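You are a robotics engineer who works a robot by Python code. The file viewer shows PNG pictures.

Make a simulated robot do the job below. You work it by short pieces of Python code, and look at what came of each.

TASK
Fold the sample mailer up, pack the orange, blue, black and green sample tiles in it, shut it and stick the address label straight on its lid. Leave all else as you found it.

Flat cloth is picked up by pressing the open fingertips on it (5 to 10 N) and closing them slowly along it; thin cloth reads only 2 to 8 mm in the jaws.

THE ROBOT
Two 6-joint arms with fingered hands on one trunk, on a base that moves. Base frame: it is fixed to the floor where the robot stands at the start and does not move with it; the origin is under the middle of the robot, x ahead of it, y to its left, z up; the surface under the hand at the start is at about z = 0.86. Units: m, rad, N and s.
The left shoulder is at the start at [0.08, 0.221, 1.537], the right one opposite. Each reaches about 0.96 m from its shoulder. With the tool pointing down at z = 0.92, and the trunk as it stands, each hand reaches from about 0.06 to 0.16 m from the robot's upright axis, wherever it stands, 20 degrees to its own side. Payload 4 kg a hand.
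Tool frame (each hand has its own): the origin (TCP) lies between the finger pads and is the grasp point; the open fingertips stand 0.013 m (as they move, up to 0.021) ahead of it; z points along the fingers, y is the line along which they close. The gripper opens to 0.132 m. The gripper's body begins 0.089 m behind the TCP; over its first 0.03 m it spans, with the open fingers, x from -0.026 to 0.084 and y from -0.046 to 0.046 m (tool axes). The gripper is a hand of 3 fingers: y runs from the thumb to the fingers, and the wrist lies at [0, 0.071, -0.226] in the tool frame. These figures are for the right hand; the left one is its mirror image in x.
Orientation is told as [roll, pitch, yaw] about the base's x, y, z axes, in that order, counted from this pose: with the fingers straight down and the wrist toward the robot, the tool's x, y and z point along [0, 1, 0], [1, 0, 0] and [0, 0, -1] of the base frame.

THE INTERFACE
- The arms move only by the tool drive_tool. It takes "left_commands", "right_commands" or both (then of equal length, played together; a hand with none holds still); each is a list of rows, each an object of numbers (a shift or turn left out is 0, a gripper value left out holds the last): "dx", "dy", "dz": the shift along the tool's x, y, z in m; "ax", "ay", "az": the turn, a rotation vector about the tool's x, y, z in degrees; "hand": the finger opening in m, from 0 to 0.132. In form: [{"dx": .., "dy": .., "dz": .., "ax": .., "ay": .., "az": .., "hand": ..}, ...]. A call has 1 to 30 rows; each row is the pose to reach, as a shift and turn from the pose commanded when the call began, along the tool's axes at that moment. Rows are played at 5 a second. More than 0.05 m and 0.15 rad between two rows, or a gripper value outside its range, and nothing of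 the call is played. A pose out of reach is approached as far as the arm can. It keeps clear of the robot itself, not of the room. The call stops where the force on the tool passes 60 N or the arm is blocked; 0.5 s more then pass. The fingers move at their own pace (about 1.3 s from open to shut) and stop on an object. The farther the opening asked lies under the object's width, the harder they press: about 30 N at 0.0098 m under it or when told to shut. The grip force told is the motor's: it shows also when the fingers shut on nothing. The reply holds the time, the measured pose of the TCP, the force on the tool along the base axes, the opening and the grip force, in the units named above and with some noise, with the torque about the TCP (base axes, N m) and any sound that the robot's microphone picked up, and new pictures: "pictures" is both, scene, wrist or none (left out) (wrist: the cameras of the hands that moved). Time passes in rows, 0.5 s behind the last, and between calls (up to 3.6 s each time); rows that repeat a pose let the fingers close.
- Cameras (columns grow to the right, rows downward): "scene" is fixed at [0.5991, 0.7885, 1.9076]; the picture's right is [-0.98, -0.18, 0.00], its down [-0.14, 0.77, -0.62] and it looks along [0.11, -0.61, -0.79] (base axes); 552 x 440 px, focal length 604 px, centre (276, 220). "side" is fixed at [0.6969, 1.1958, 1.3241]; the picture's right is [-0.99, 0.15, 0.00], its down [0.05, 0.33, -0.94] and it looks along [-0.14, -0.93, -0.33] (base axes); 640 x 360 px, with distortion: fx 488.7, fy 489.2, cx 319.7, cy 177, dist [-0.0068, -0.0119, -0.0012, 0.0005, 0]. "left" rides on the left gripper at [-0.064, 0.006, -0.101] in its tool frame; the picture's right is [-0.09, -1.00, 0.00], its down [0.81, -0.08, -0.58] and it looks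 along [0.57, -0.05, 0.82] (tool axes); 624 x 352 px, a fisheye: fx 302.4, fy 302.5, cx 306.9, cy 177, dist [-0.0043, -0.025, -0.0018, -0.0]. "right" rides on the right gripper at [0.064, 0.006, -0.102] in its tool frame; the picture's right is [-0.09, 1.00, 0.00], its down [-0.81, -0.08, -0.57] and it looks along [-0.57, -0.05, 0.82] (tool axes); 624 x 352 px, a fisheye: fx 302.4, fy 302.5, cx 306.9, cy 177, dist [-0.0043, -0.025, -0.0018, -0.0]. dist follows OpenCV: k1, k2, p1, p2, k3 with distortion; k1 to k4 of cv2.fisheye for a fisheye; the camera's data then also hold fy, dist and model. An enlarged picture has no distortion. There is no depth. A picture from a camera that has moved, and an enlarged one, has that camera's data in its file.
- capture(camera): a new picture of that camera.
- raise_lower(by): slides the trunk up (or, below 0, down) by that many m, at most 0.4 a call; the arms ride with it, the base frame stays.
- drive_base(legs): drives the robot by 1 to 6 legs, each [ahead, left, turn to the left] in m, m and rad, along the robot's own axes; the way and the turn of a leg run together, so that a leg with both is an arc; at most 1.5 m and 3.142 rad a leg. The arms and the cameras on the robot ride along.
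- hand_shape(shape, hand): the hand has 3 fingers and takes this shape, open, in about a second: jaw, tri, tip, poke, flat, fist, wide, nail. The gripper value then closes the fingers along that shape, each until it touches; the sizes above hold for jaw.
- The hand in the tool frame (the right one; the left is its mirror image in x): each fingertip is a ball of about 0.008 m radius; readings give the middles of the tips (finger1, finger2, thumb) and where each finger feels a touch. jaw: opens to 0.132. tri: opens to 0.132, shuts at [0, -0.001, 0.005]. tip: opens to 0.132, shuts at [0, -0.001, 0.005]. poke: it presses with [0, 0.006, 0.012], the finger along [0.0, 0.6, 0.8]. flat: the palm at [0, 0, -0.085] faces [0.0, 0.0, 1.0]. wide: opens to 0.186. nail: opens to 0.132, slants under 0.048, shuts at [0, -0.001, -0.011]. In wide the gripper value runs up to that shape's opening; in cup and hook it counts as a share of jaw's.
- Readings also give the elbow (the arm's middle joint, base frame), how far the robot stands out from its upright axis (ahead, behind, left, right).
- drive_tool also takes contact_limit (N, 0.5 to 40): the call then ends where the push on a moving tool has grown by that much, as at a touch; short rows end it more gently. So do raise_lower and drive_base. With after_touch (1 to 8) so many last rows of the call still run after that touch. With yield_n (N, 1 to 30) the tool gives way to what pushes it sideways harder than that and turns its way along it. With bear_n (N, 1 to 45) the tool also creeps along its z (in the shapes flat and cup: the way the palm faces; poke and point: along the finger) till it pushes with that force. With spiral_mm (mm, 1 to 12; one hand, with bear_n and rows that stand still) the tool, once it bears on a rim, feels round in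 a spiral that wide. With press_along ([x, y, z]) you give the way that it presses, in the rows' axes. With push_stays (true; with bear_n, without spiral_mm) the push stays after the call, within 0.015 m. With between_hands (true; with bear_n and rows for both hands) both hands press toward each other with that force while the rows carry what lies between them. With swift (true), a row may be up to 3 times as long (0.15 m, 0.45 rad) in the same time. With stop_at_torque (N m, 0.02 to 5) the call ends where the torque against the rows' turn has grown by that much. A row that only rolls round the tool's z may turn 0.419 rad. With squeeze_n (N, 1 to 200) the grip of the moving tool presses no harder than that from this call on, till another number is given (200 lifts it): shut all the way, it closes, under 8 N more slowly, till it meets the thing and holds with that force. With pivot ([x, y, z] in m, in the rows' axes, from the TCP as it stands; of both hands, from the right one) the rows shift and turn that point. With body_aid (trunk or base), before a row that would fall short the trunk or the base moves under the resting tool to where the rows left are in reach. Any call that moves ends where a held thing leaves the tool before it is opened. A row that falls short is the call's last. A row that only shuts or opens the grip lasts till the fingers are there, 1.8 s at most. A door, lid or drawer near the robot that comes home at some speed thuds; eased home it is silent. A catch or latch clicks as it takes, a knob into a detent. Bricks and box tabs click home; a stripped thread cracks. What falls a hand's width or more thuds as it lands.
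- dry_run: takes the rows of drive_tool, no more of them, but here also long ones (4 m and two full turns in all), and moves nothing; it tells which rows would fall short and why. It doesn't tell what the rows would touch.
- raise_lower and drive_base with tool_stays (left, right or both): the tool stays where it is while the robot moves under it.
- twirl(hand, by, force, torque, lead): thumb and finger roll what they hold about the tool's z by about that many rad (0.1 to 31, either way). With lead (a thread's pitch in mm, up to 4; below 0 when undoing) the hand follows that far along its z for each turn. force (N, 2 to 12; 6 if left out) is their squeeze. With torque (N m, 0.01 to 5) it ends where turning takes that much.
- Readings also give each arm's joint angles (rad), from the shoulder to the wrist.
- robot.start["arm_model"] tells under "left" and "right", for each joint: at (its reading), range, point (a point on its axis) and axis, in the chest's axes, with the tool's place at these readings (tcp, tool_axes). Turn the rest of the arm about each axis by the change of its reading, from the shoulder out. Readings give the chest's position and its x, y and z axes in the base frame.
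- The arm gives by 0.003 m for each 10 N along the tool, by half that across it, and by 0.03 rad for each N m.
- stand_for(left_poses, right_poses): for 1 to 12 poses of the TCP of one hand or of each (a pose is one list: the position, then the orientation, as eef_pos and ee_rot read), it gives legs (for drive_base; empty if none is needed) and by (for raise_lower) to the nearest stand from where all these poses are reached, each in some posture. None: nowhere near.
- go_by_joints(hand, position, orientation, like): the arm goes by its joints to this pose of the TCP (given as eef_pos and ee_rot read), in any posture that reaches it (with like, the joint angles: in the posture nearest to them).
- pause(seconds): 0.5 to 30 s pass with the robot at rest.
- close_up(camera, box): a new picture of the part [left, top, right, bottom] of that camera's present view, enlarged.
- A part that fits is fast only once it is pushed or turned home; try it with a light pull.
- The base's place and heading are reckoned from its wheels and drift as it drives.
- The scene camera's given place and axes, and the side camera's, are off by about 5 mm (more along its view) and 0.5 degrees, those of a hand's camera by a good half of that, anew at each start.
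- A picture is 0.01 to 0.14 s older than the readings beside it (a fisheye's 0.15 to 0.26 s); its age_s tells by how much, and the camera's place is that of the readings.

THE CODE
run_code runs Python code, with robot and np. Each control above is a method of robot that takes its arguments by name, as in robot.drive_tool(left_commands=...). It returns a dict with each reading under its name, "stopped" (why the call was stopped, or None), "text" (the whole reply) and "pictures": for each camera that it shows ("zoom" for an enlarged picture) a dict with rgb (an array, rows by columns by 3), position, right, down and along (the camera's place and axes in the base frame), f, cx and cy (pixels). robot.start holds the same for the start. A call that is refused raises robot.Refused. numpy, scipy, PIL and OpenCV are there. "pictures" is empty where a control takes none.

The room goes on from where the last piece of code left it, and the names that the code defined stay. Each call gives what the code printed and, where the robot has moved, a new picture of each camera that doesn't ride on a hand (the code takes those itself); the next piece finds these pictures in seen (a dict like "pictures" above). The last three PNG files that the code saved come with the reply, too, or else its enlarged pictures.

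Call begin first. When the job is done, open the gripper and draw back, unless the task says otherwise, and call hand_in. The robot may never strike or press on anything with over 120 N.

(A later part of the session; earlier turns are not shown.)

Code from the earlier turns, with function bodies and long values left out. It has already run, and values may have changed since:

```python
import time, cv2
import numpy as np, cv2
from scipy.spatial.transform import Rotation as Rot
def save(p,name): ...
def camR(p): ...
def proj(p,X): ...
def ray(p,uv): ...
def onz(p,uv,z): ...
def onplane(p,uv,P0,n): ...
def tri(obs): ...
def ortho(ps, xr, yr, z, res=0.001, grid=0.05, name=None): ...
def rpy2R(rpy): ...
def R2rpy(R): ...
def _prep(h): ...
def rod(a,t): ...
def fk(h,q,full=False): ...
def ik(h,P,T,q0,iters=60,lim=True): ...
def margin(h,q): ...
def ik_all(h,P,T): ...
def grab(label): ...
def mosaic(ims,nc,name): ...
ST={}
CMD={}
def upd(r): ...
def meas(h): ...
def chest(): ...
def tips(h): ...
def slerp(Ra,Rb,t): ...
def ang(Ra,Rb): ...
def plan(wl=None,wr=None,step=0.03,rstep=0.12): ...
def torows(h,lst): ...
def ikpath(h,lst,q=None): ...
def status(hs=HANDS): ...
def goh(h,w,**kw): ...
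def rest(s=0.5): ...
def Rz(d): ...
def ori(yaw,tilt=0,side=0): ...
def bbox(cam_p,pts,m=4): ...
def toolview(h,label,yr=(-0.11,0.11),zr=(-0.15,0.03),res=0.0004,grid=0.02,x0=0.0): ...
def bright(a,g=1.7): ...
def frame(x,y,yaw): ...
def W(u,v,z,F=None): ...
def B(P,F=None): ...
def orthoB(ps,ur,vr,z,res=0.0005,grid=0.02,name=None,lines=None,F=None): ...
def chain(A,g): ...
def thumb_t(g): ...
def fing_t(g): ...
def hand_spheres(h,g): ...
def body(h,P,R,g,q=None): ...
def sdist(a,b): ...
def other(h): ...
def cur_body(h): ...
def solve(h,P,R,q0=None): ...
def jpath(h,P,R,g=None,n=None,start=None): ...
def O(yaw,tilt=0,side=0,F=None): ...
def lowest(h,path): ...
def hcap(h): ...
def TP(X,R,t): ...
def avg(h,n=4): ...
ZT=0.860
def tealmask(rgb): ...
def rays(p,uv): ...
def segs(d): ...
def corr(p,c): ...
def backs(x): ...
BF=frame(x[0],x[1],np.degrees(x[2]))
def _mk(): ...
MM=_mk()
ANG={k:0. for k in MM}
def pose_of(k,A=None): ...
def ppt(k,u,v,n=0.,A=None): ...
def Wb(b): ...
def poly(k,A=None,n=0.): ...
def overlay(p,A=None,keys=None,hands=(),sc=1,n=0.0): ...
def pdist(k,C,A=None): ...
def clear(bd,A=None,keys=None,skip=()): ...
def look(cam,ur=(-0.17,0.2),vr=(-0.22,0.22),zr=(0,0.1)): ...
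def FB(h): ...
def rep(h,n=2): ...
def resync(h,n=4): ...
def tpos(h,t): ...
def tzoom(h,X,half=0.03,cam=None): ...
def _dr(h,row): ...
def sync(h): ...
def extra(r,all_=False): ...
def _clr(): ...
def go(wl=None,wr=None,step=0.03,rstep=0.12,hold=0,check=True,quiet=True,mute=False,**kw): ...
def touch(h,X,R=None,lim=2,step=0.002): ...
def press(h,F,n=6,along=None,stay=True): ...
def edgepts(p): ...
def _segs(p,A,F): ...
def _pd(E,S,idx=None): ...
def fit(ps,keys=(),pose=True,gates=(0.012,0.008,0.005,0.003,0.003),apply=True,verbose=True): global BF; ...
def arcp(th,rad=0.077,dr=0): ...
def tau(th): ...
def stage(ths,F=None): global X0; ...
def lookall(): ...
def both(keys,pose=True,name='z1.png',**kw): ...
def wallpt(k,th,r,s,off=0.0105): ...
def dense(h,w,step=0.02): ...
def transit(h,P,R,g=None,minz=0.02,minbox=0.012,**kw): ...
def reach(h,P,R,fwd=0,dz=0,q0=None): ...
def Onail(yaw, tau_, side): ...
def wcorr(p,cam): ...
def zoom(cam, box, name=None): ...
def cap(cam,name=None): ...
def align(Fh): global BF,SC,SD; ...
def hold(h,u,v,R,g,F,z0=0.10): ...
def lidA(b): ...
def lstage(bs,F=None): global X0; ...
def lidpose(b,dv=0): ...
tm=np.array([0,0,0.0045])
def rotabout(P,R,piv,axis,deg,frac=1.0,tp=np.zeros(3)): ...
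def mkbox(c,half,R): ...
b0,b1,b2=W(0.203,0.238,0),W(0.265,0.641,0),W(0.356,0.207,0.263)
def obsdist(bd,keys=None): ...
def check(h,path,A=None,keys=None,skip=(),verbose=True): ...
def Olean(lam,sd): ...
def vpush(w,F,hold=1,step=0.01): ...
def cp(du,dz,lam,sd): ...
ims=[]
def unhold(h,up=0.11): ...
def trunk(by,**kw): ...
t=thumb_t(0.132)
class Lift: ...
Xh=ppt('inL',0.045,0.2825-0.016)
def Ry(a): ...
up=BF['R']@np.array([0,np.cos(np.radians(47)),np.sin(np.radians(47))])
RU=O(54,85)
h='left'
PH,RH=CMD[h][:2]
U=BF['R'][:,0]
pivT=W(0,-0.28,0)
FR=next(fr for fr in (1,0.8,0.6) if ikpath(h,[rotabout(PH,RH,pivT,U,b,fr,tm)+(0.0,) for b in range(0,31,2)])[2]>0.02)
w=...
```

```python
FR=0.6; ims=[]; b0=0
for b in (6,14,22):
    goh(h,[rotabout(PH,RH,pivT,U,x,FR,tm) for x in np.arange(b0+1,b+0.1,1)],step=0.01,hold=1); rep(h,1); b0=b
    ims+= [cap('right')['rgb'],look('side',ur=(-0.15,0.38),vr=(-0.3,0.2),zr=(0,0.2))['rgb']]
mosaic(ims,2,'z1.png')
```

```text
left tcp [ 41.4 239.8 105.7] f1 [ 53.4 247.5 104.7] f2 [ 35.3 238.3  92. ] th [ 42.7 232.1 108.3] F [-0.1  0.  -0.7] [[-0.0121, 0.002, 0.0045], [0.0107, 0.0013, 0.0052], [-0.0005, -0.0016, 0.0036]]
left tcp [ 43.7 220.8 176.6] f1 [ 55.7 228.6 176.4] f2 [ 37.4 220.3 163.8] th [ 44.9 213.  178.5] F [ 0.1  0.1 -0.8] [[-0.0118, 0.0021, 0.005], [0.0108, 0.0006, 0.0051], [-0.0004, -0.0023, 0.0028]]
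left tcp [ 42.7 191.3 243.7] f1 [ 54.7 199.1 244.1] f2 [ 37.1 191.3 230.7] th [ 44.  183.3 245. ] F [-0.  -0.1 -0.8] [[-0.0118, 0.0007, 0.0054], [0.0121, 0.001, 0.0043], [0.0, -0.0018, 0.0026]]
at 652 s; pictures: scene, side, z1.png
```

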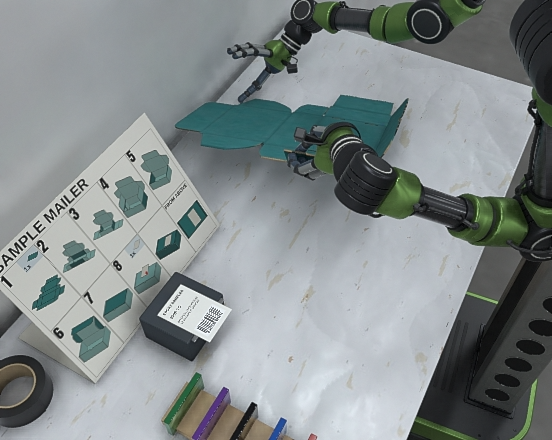

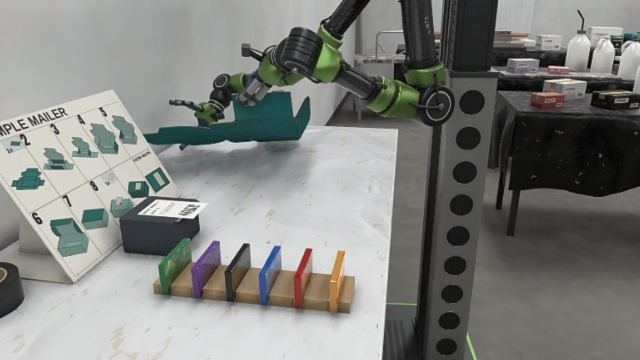

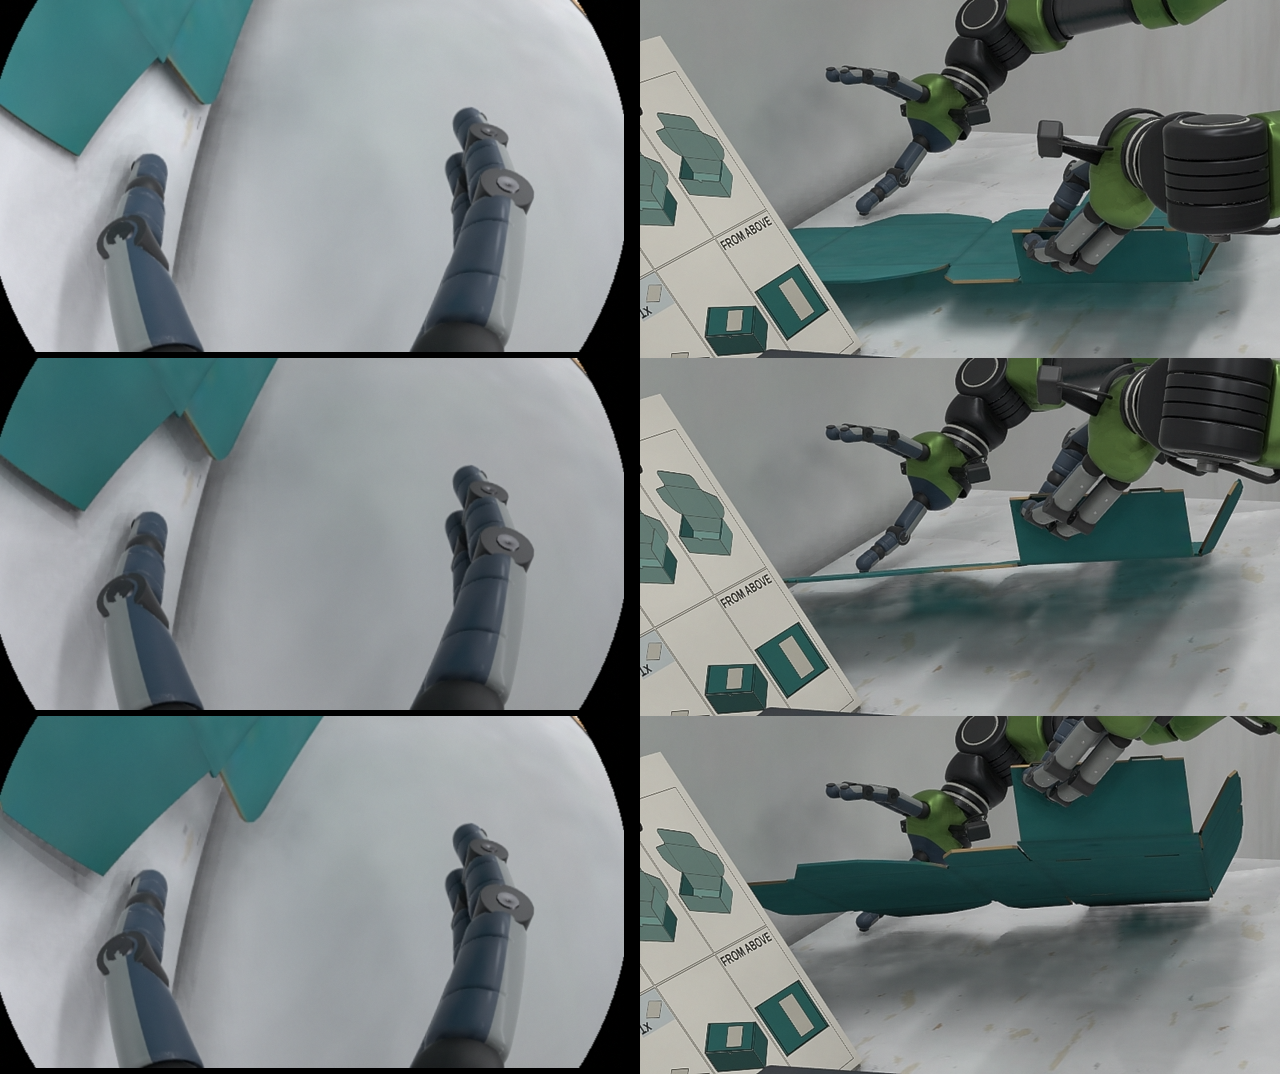

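```python
goh(h,[rotabout(PH,RH,pivT,U,x,FR,tm) for x in (23,24,25)],step=0.01,hold=2); b0=25
pa=hcap('right'); pb=zoom('scene',[170,65,300,169]); save(pb,'z2.png')
pz=zoom('right',[60,0,300,200]); save(pz,'z1.png')
```

```text
at 653 s; pictures: scene, side, z2.png, z1.png
```

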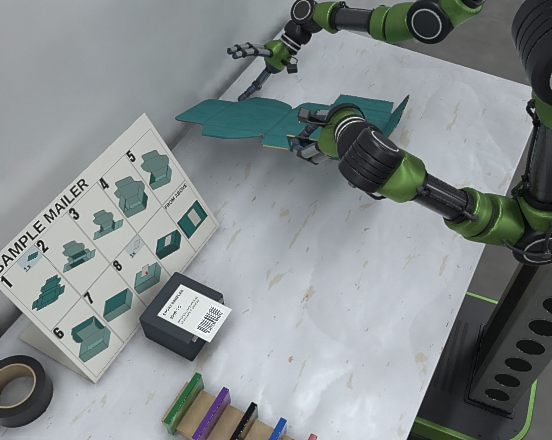

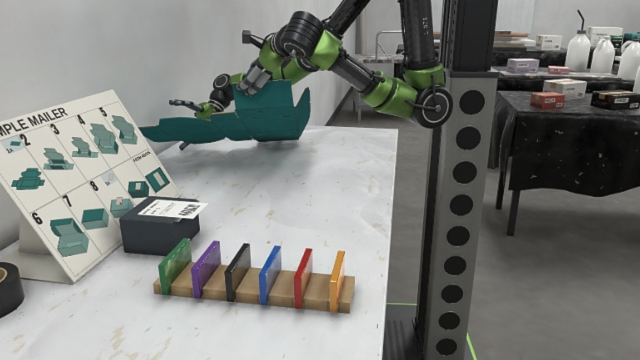

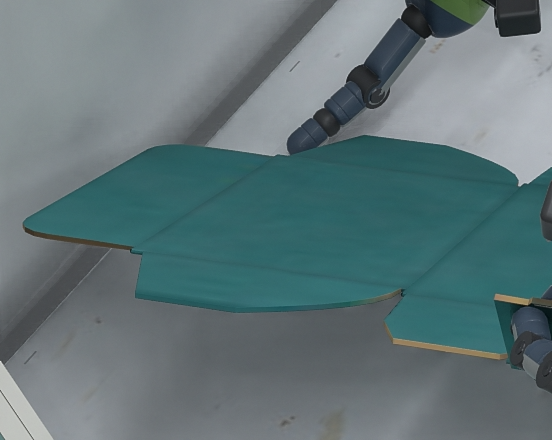

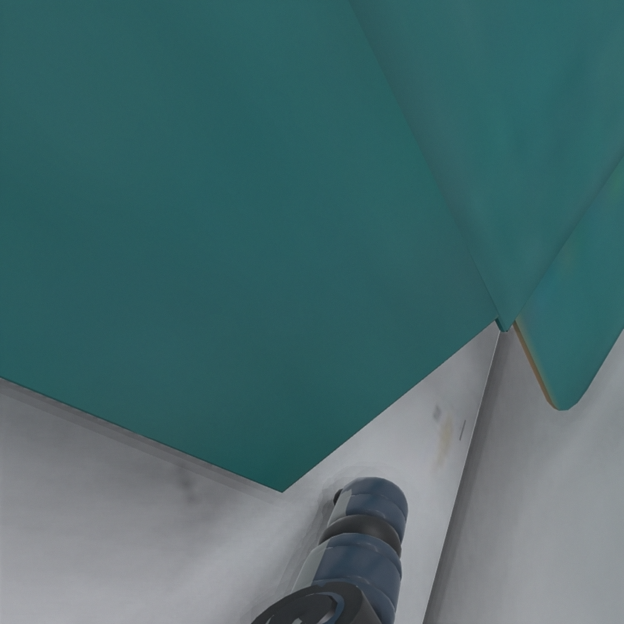

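```python
for nm,a,b in(('dust corner',(283,492),(365,135)),('shoulder',(507,330),(277,155)),('tuck corner',(558,406),(175,144))):
    X,rs=tri([(pz,a),(pb,b)]); print(nm,np.round(B(X),4),'%.4f'%rs[0])
print(B(pz['position']))
P=TP(W(0.338,-0.082,0.012),RU,t); C,Rr,N=body('right',P,RU,0.132)
for c,r_,n in zip(B(C),Rr,N):
    if n[0]=='t' or n in('cam','palm'): print(n,np.round(c,3),r_)
```

```text
dust corner [ 0.2738 -0.1851  0.0232] 0.0016
shoulder [ 0.3047 -0.1206  0.0512] 0.0016
tuck corner [ 0.365  -0.1105  0.0499] 0.0002
[ 0.1979 -0.2179  0.1075]
t0 [ 0.285 -0.155  0.064] 0.0095
t0 [ 0.288 -0.15   0.059] 0.0095
t0 [ 0.292 -0.145  0.053] 0.0095
t0 [ 0.296 -0.14   0.047] 0.0095
t0 [ 0.299 -0.135  0.042] 0.0095
t0 [ 0.303 -0.13   0.036] 0.0095
t1 [ 0.306 -0.125  0.031] 0.009
t1 [ 0.311 -0.119  0.028] 0.009
t1 [ 0.316 -0.112  0.025] 0.009
t1 [ 0.321 -0.106  0.022] 0.009
t2 [ 0.325 -0.099  0.019] 0.0083
t2 [ 0.33  -0.094  0.017] 0.0083
t2 [ 0.334 -0.088  0.014] 0.0083
ttip [ 0.338 -0.082  0.012] 0.008
palm [ 0.27  -0.175  0.079] 0.029
palm [ 0.259 -0.19   0.081] 0.029
palm [ 0.271 -0.174  0.097] 0.029
palm [ 0.26  -0.189  0.099] 0.029
palm [ 0.272 -0.173  0.115] 0.029
palm [ 0.261 -0.187  0.117] 0.029
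cam [ 0.223 -0.128  0.102] 0.02
cam [ 0.233 -0.15   0.103] 0.016
at 653 s; pictures: none, as the robot has not moved
```

```python
w=[(TP(W(0.338,-0.15,0.013),RU,t),RU),(TP(W(0.350,-0.115,0.0125),RU,t),RU),(TP(W(0.350,-0.080,0.0125),RU,t),RU)]
print(ikpath('right',dense('right',w))[1:], min(obsdist(body('right',*x)) for x in dense('right',w)))
r=goh('right',w,step=0.005,contact_limit=3); rep('right',1); a=cap('right')
h='left'
goh(h,[rotabout(PH,RH,pivT,U,x,FR,tm) for x in np.arange(b0-1,-0.1,-1)],step=0.01,hold=1); rep(h,1); rep('right',2)
goh(h,[(None,None,0.04)],hold=3,squeeze_n=200)
goh(h,[(PH+up*0.06,RH)],step=0.015)
ANG['back']=4; ANG['lid']=2
p,q=both(['back','lid'],ur=(-0.15,0.38),vr=(-0.3,0.3),name='z2.png')
mosaic([a['rgb'],overlay(hcap('right'))],2,'z1.png')
```

```text
(7.5607873582687455e-06, 0.4090308687158723) (0.0041, 'wall', 'ftip')
right tcp [353.1 -78.6  86.5] f1 [350.3 -61.  159.3] f2 [370.3 -75.9 158.8] th [351.4 -80.   11.9] F [ 0.  -0.   0.3] 
left tcp [ 41.6 247.9  51.6] f1 [ 53.1 256.   50.8] f2 [ 36.  245.   38.9] th [ 44.3 240.7  54.3] F [0.2 0.5 0.9] [[-0.0121, 0.0011, 0.0041], [0.0112, 0.0005, 0.0048], [-0.0001, -0.0017, 0.004]]
right tcp [353.1 -78.6  86.5] f1 [350.4 -60.9 159.2] f2 [370.3 -75.9 158.7] th [351.7 -80.3  11.3] F [-0.   0.  -0.6] [None, None, [0.0051, -0.0529, -0.0345]]
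fit: shift [ 0.7 -4.1] dyaw 0.95 {'back': 9.0, 'lid': -0.6} n [(428, 563), (236, 715)] rms 1.38
at 670 s; pictures: scene, side, z2.png, z1.png
```

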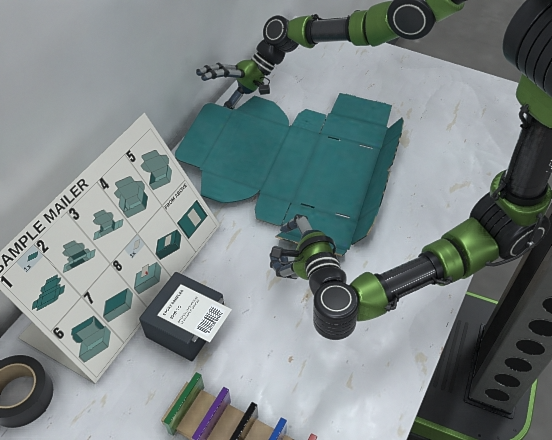

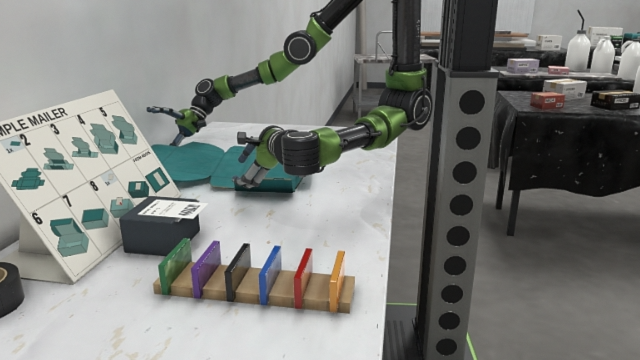

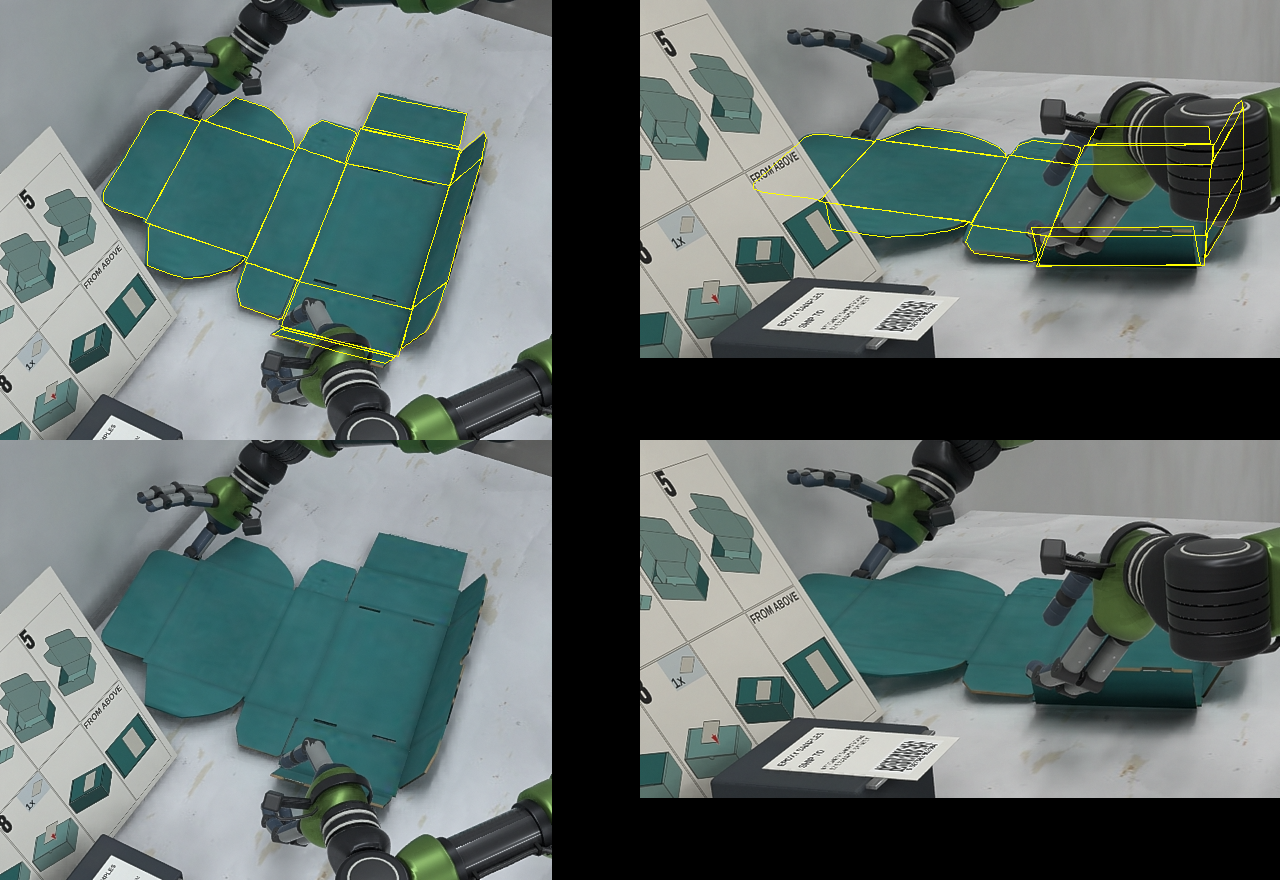

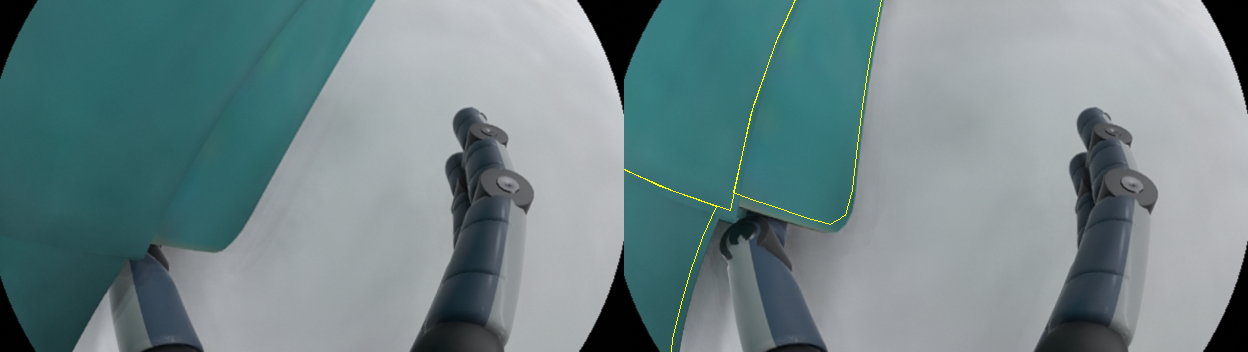

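```python
goh('left',[(CMD['left'][0]+[0,0,0.05],)])
transit('left',W(-0.035,0.015,0.14),O(90),0.132)
hold('left',-0.035,0.015,O(90),0.132,22)
both(['back','lid','tuck'],ur=(-0.15,0.38),vr=(-0.3,0.3)); rep('right')
from scipy.optimize import minimize
def cost_pose(h,P,R,g,q0,A,skip=(),ob=None,mb=0.012,keys=None,free=(),det=False,mo=0.035,ml=0.006):
    C,Ax=chest(); q,e=ik(h,Ax.T@(P-C),Ax.T@R,q0,12); bd=body(h,P,R,g,q); m=margin(h,q)
    c=e*3000+max(0,0.25-m)**2*150
    Cc,Rr,N=bd; worst=(9,)
    for k in (keys or MM):
        d=pdist(k,Cc,A)-Rr; need=np.full(len(d),mb)
        if k in free: need[np.isin(N,skip)]=-0.0015
        c+=(np.maximum(need-d,0)**2).max()*1e5; i=(d-need).argmin(); worst=min(worst,(round(float((d-need)[i]),4),k,str(N[i]),round(float(d[i]),4)))
    lo=(Cc[:,2]-Rr).min()-ZT; c+=max(0,ml-lo)**2*1e5
    od=obsdist(bd); c+=max(0,0.015-od[0])**2*1e5
    sd=sdist(bd,ob) if ob is not None else (9,); c+=max(0,mo-sd[0])**2*3e4
    return (c,q,(round(e,4),round(m,2),worst,round(lo,3),od,round(sd[0],3))) if det else c
def optpath(h,Xs,As,tp,g,R0_,skip,free,q0=None,wsm=4.0,pref=None,verbose=True,ob='cur',**kw):
    """orientation per waypoint so that tool point tp sits at Xs (base frame)"""
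    q=np.array(ST[h+'_joint angles'] if q0 is None else q0); ob=cur_body(other(h)) if ob=='cur' else ob; R=R0_; out=[]
    for i,(X,A) in enumerate(zip(Xs,As)):
        Rp=R if pref is None else pref(i,R)
        def f(r):
            Rn=Rot.from_rotvec(r).as_matrix()@Rp; return cost_pose(h,X-Rn@tp,Rn,g,q,A,skip,ob,free=free,**kw)+wsm*r@r
        s=minimize(f,np.zeros(3),method='Nelder-Mead',options=dict(initial_simplex=np.r_[np.zeros((1,3)),np.eye(3)*0.15],maxfev=70,xatol=0.01,fatol=0.01))
        Rn=Rot.from_rotvec(s.x).as_matrix()@Rp; c,q,d=cost_pose(h,X-Rn@tp,Rn,g,q,A,skip,ob,free=free,det=True,**kw)
        if verbose: print(i,np.round(B(X),3),'turn %.0f'%np.degrees(ang(Rn,R)),'z',np.round(Rn[:,2]@BF['R'],2),d)
        R=Rn; out.append((X-R@tp,R,g))
    return out
def lidA(b):
    A=dict(ANG); f=min(b,13)/11; A['back']=b; A['lid']=7.0*f*np.interp(b,[0,13,60],[1,1,0.85]); A['tuck']=1.5*f; return A
bs=[8,12,18,26,34,42,50,58,66,74,82,88]
Xs=[Wb(ppt('tuck',0.347,-0.078,-np.interp(b,[8,40],[0.026,0.014]),lidA(b))) for b in bs]
t0=time.time(); Vv=BF['R'][:,1]
WP=optpath('right',Xs,[lidA(b) for b in bs],t,0.132,CMD['right'][1],('ttip','t2','t1'),('tuck','lid'),pref=lambda i,R:rod(-Vv,np.radians(3))@R); print(time.time()-t0)
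```

```text
left tcp [-35.6  13.9  12.4] f1 [-23.4  89.4   8.5] f2 [-47.3  88.4   8.3] th [-35.3 -62.4   9. ] F [-2.5  2.5 21.2] [[-0.0108, 0.0777, 0.009], [0.0117, 0.0773, 0.0097], [0.0004, -0.0762, 0.0105]]
fit: shift [2.6 3.3] dyaw 0.62 {'back': 4.5, 'lid': 4.4, 'tuck': 0.2} n [(620, 708), (369, 617)] rms 1.18
right tcp [345.6 -86.6  87.3] f1 [343.2 -68.9 160.1] f2 [362.7 -84.4 159.6] th [343.6 -88.9  12.4] F [ 0.2 -0.8 -0.5] [None, None, [0.0039, -0.0577, -0.0246]]
0 [ 0.347 -0.078  0.032] turn 3 z [ 0.6   0.8  -0.05] (0.0, 0.59, (-0.0001, 'lid', 't0', 0.0119), np.float64(0.024), (0.0156, 'wall', 'ftip'), 0.186)
1 [ 0.343 -0.078  0.061] turn 4 z [ 0.58  0.82 -0.  ] (0.0, 0.76, (-0.0, 'tuck', 't1', -0.0015), np.float64(0.053), (0.0267, 'wall', 'ftip'), 0.184)
2 [ 0.333 -0.078  0.092] turn 5 z [0.54 0.84 0.06] (0.0, 0.89, (-0.0001, 'tuck', 't1', -0.0016), np.float64(0.084), (0.0396, 'wall', 'ttip'), 0.187)
3 [ 0.317 -0.078  0.128] turn 8 z [0.48 0.86 0.19] (0.0, 0.82, (-0.0002, 'tuck', 't1', -0.0017), np.float64(0.12), (0.0558, 'wall', 'ttip'), 0.192)
4 [ 0.295 -0.078  0.162] turn 9 z [0.37 0.88 0.29] (0.0, 0.72, (-0.0002, 'tuck', 't1', -0.0017), np.float64(0.146), (0.0771, 'wall', 'ttip'), 0.201)
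5 [ 0.269 -0.078  0.192] turn 9 z [0.26 0.88 0.39] (0.0, 0.6, (0.001, 'tuck', 't1', -0.0005), np.float64(0.159), (0.0951, 'wall', 'wrist'), 0.209)
6 [ 0.242 -0.078  0.216] turn 3 z [0.24 0.88 0.41] (0.0, 0.57, (0.0002, 'tuck', 't1', -0.0013), np.float64(0.181), (0.1246, 'wall', 'wrist'), 0.206)
7 [ 0.211 -0.078  0.237] turn 3 z [0.2  0.9  0.39] (0.0, 0.51, (-0.0003, 'tuck', 't1', -0.0018), np.float64(0.201), (0.1514, 'wall', 'wrist'), 0.197)
8 [ 0.177 -0.078  0.253] turn 4 z [0.13 0.9  0.42] (0.0, 0.45, (0.0006, 'tuck', 't1', -0.0009), np.float64(0.193), (0.174, 'wall', 'wrist'), 0.19)
9 [ 0.141 -0.078  0.265] turn 4 z [0.07 0.9  0.43] (0.0, 0.4, (0.0013, 'tuck', 't1', -0.0002), np.float64(0.186), (0.1992, 'wall', 'wrist'), 0.17)
10 [ 0.104 -0.078  0.271] turn 4 z [0.01 0.9  0.43] (0.0, 0.34, (0.0019, 'tuck', 't1', 0.0004), np.float64(0.181), (0.2259, 'wall', 'wrist'), 0.147)
11 [ 0.075 -0.078  0.272] turn 3 z [-0.04  0.91  0.42] (0.0, 0.3, (0.0025, 'tuck', 't1', 0.001), np.float64(0.177), (0.2473, 'wall', 'wrist'), 0.132)
4.572936296463013
at 683 s; pictures: scene, side, z1.png
```

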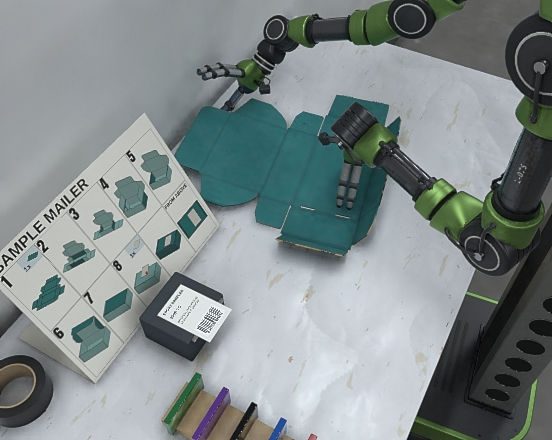

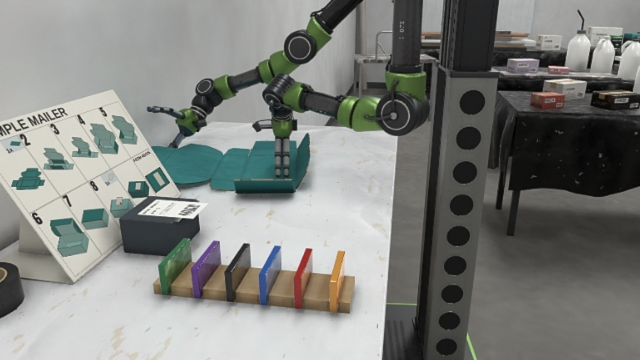

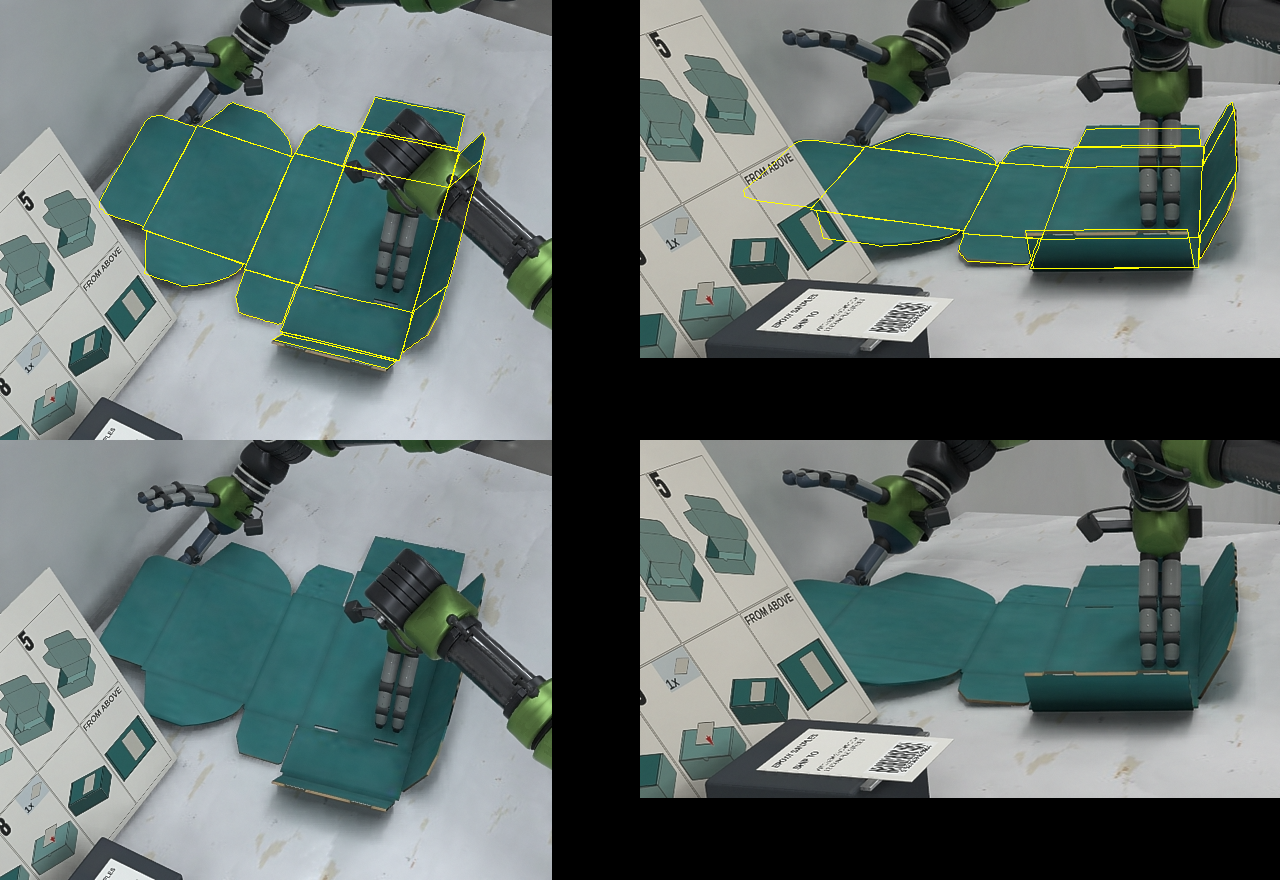

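```python
h='right'
def bigfit(keys,**kw): return both(keys,ur=(-0.15,0.38),vr=(-0.3,0.3),zr=(0,0.25),**kw)
r=goh(h,WP[:2],step=0.008,hold=1,contact_limit=6); rep(h); ANG.update(lidA(12)); bigfit(['back','lid','tuck','inL'])
r=goh(h,WP[2:4],step=0.008,hold=1,contact_limit=6); rep(h); ANG.update(lidA(26)); bigfit(['back','lid','tuck']);
```

```text
right tcp [336.7 -79.4 136.8] f1 [326.7 -64.4 209.5] f2 [346.9 -78.9 210.4] th [342.5 -79.   60.9] F [ 0.3 -0.7 -1. ] [None, None, [0.0051, -0.0543, -0.0337]]
fit: shift [ 0.3 -0.4] dyaw 0.05 {'back': 12.3, 'lid': 9.0, 'tuck': 1.2, 'inL': 21.4} n [(574, 656), (345, 568)] rms 1.05
right tcp [298.7 -88.8 199.6] f1 [276.3 -84.8 270.9] f2 [297.5 -97.6 273.4] th [315.8 -78.2 127.3] F [ 0.8 -0.3 -0.6] [None, None, [0.0049, -0.0569, -0.0301]]
fit: shift [0.2 0.2] dyaw -0.05 {'back': 24.3, 'lid': 11.3, 'tuck': 3.5} n [(609, 688), (393, 607)] rms 1.01
at 692 s; pictures: scene, side, z1.png
```

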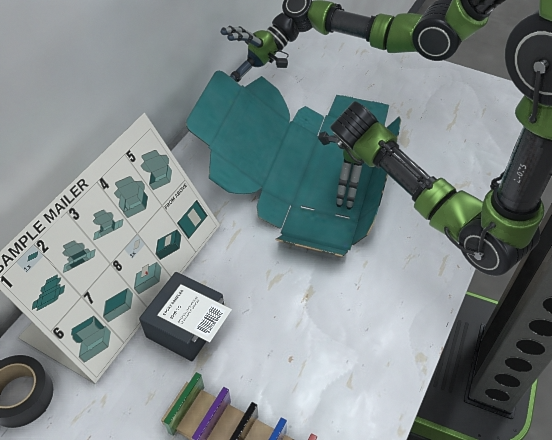

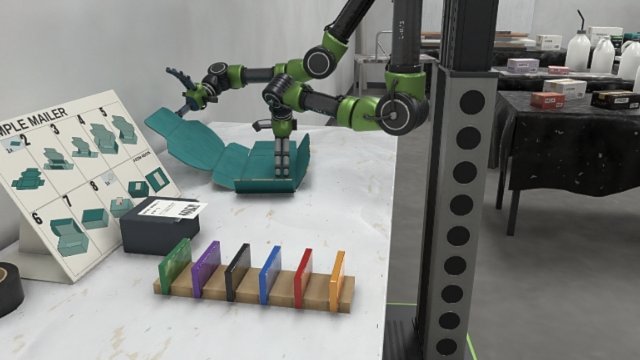

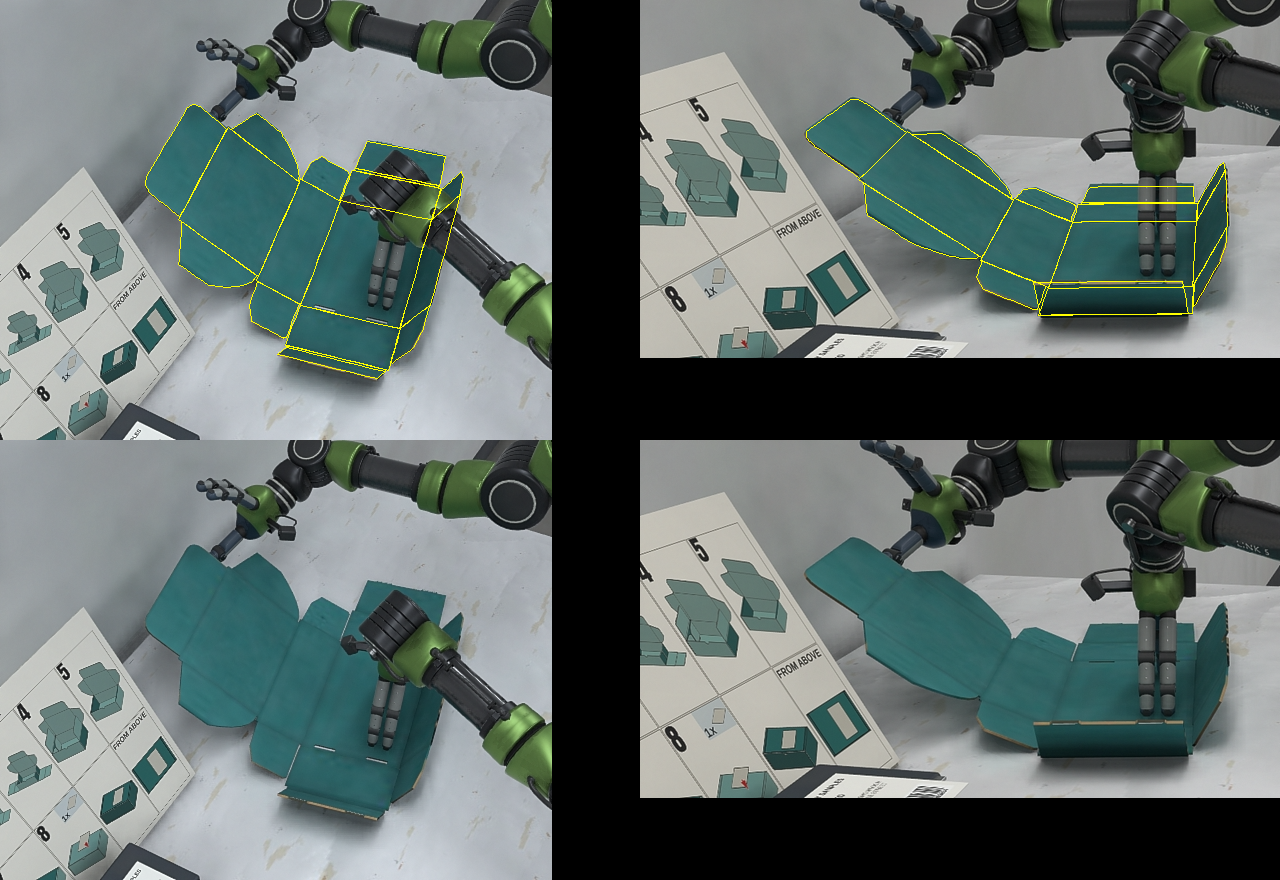

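```python
def setA(b): ANG['back']=b; ANG['lid']=11; ANG['tuck']=3
r=goh(h,WP[4:7],step=0.008,hold=1,contact_limit=6); rep(h,1); setA(48); bigfit(['back','lid','tuck'],name='z2.png')
if ANG['lid']<14:
    r=goh(h,WP[7:11],step=0.008,hold=1,contact_limit=6); rep(h,1); setA(79); bigfit(['back','lid','tuck']); print(clear(cur_body('left'),keys=['back','lid','tuck'])[0])
```

```text
right tcp [ 214.5 -105.4  281.4] f1 [ 179.3 -118.9  346.1] f2 [ 202.  -127.8  351.2] th [241.6 -78.4 216.9] F [ 0.6 -0.3 -0.9] [None, None, [0.0076, -0.0596, -0.0251]]
fit: shift [-0.3 -0.5] dyaw -0.07 {'back': 46.6, 'lid': 12.6, 'tuck': 3.0} n [(583, 670), (407, 614)] rms 1.08
right tcp [  67.7 -107.8  329.5] f1 [  22.  -127.   385.7] f2 [  44.2 -132.3  395.6] th [102.3 -76.9 271.8] F [ 0.8 -0.5  0.1] [None, None, [0.0077, -0.0622, -0.0235]]
fit: shift [-0.2 -0.6] dyaw -0.12 {'back': 78.3, 'lid': 12.0, 'tuck': 3.7} n [(315, 532), (341, 540)] rms 1.15
(0.0426, 'lid', 'cam')
at 706 s; pictures: scene, side, z2.png, z1.png
```

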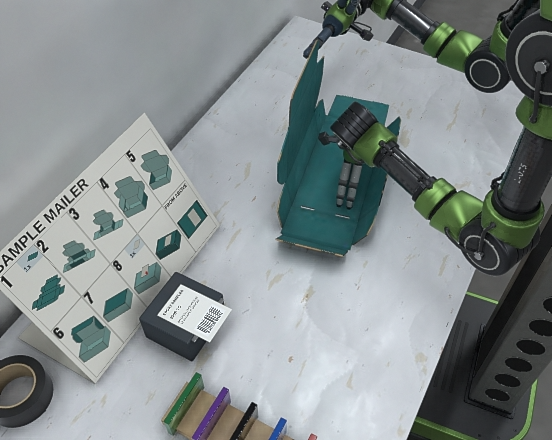

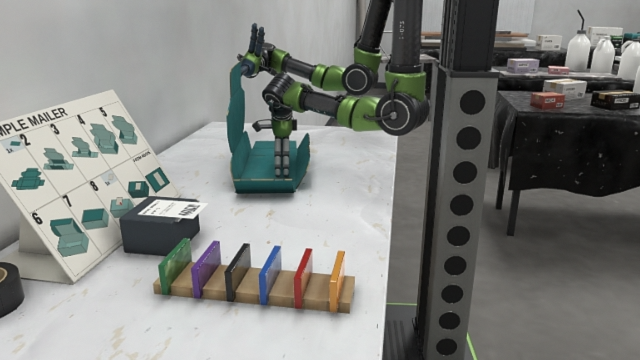

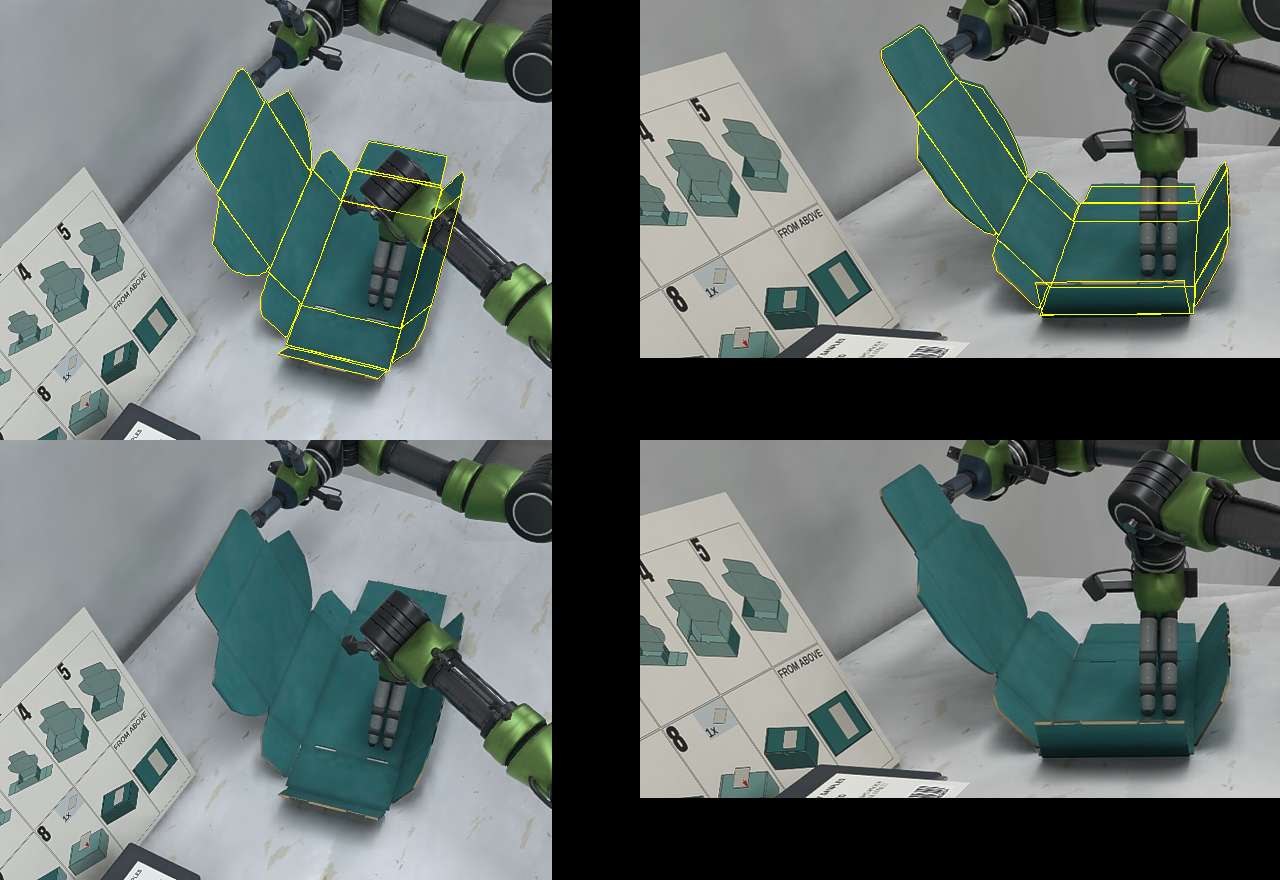

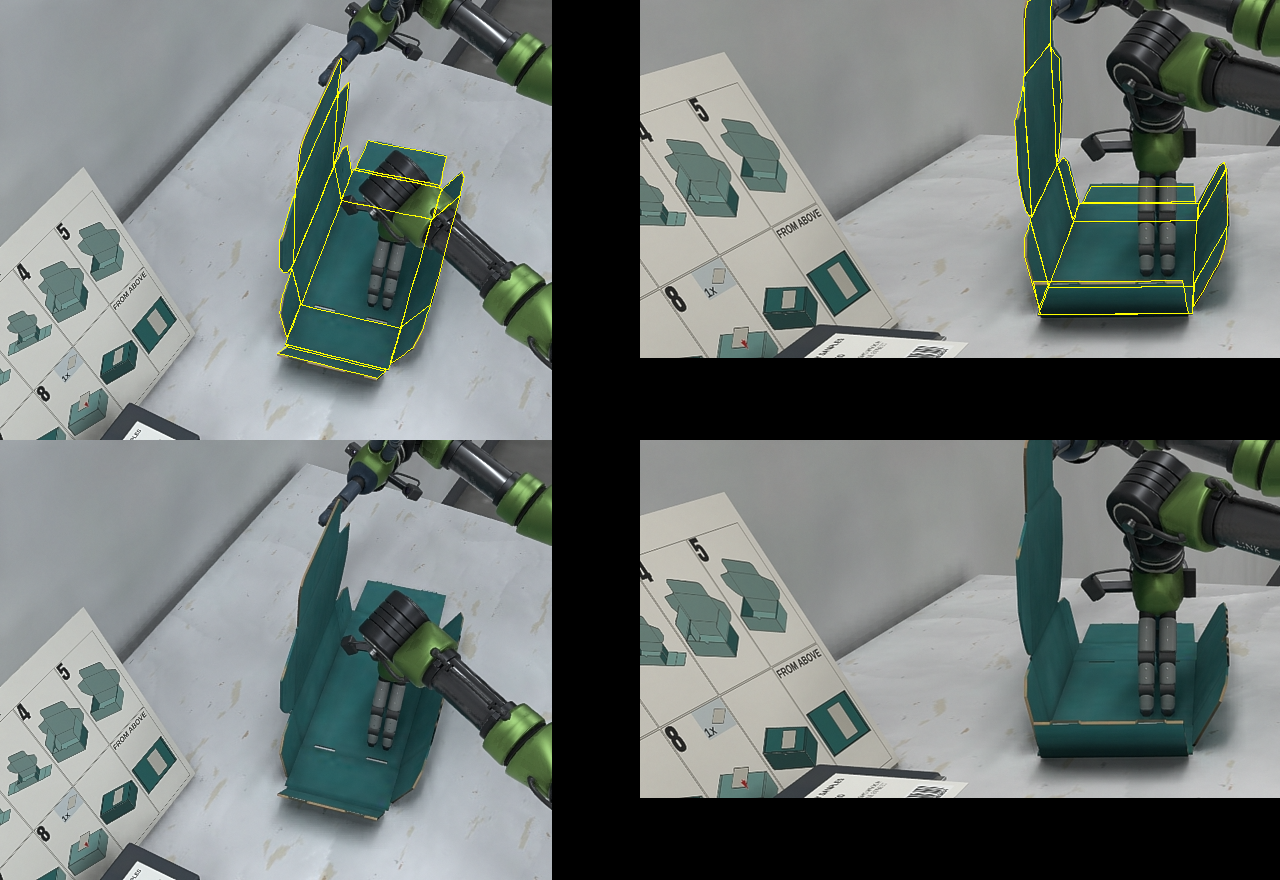

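```python
r=goh(h,WP[11:12],step=0.008,hold=2,contact_limit=6)
r=goh(h,WP[10:4:-1],step=0.012,hold=2); rep(h,1); ANG['back']=55; ANG['lid']=0; ANG['tuck']=0
p=look('scene',ur=(-0.15,0.38),vr=(-0.3,0.3),zr=(0,0.25)); q=look('side',ur=(-0.15,0.38),vr=(-0.3,0.3),zr=(0,0.25))
fit([p,q],['back','lid','tuck'],pose=False,gates=(0.03,0.02,0.012,0.006)); bigfit(['back','lid','tuck']);
```

```text
right tcp [ 247.5 -103.   257.4] f1 [ 215.8 -116.8  323.9] f2 [ 238.8 -125.4  327.8] th [270.2 -76.4 191.8] F [0.1 0.1 0. ] 
fit: shift [0. 0.] dyaw 0.00 {'back': 51.5, 'lid': 0.6, 'tuck': 2.9} n [(630, 661), (424, 633)] rms 1.44
fit: shift [0.3 0.6] dyaw 0.13 {'back': 51.9, 'lid': 0.1, 'tuck': 2.8} n [(589, 665), (407, 614)] rms 1.06
at 714 s; pictures: scene, side, z1.png
```

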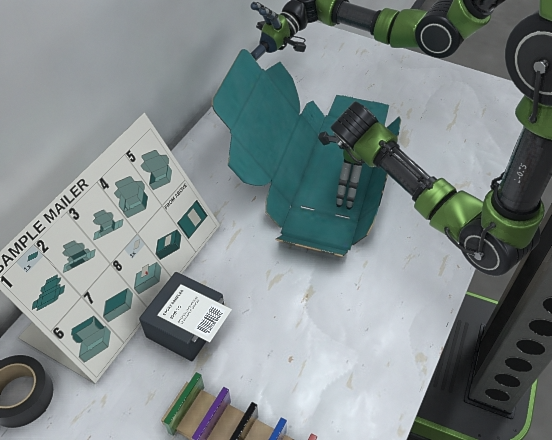

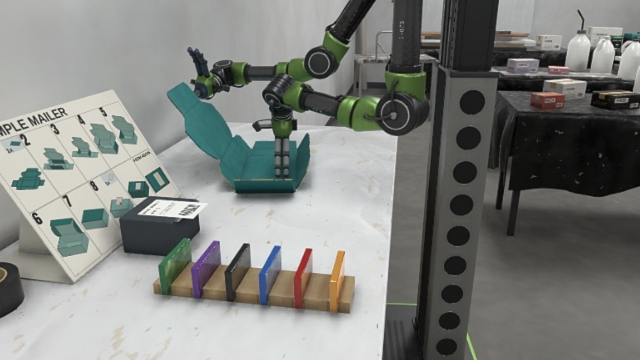

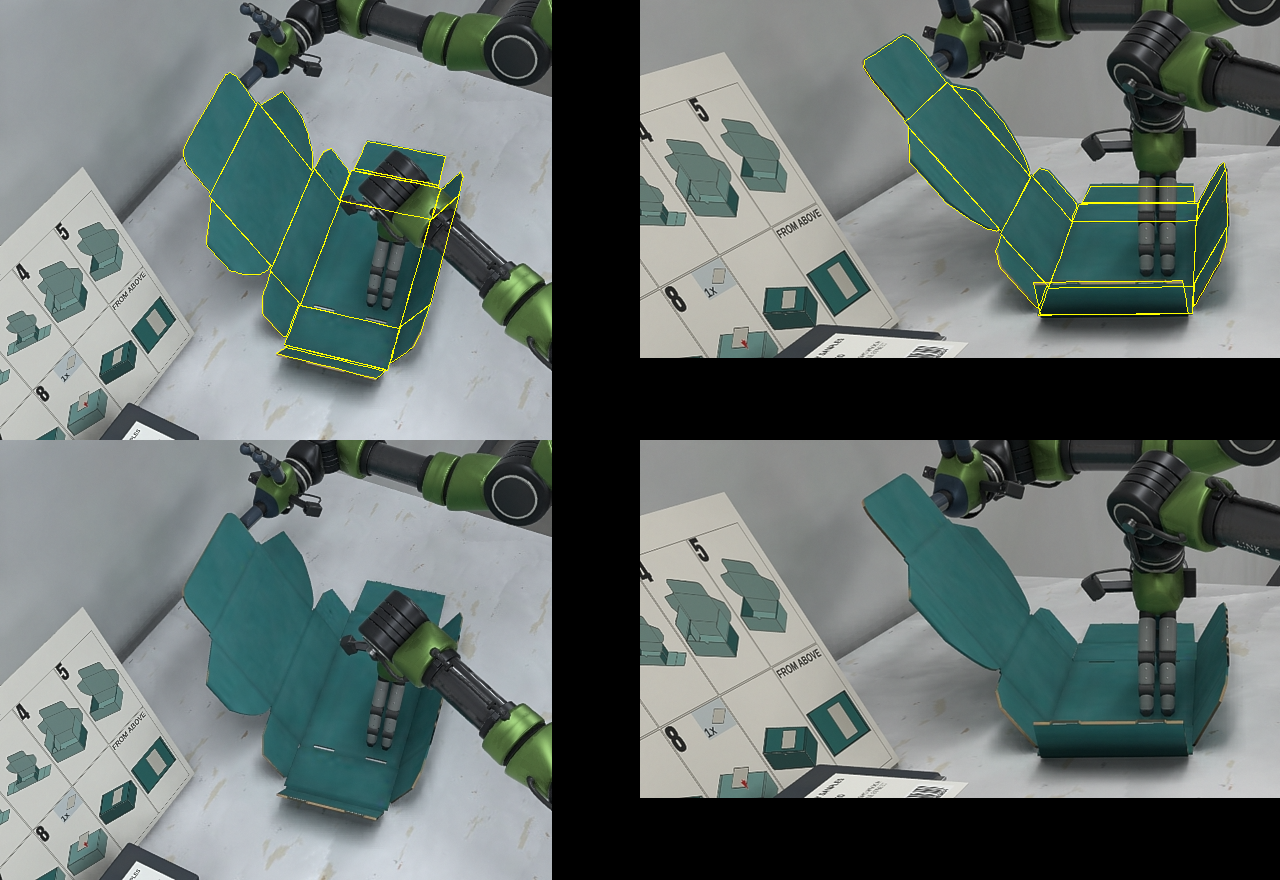

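```python
h='right'
w=[(CMD[h][0]+BF['R']@np.array([0.0,-0.075,-0.005]),),(CMD[h][0]+BF['R']@np.array([-0.06,-0.2,-0.03]),)]; check(h,dense(h,w)); goh(h,w)
RHD=O(180,0)
transit(h,W(0.0,-0.27,0.12),O(110,10),0.112)
transit(h,W(0.0,-0.243,0.09),RHD,0.112)
hold(h,0.0,-0.243,RHD,0.112,26,z0=0.06)
unhold('left',0.12)
bigfit(['back','lid','front']);
```

```text
right ik err 0.0000 margin 0.30 | other arm 0.220 fore palm | box (0.0255, 'tuck', 't2') | obs (0.0813, 'wall', 'wrist') | low 0.129
right ik err 0.0000 margin 0.24 | other arm 0.139 ftip t1 | box (0.021, 'inR', 'ttip') | obs (0.1159, 'wall', 'wrist') | low 0.016
Traceback (most recent call last):
  File "code80", line 5, in <module>
    transit(h,W(0.0,-0.27,0.12),O(110,10),0.112)
    ~~~~~~~^^^^^^^^^^^^^^^^^^^^^^^^^^^^^^^^^^^^^
  File "code41", line 12, in transit
    if lo<minz or o<0.02 or c<minbox: check(h,w); raise RuntimeError('transit unsafe')
                                                  ^^^^^^^^^^^^^^^^^^^^^^^^^^^^^^^^^^^^
RuntimeError: transit unsafe
at 716 s; pictures: scene, side
```

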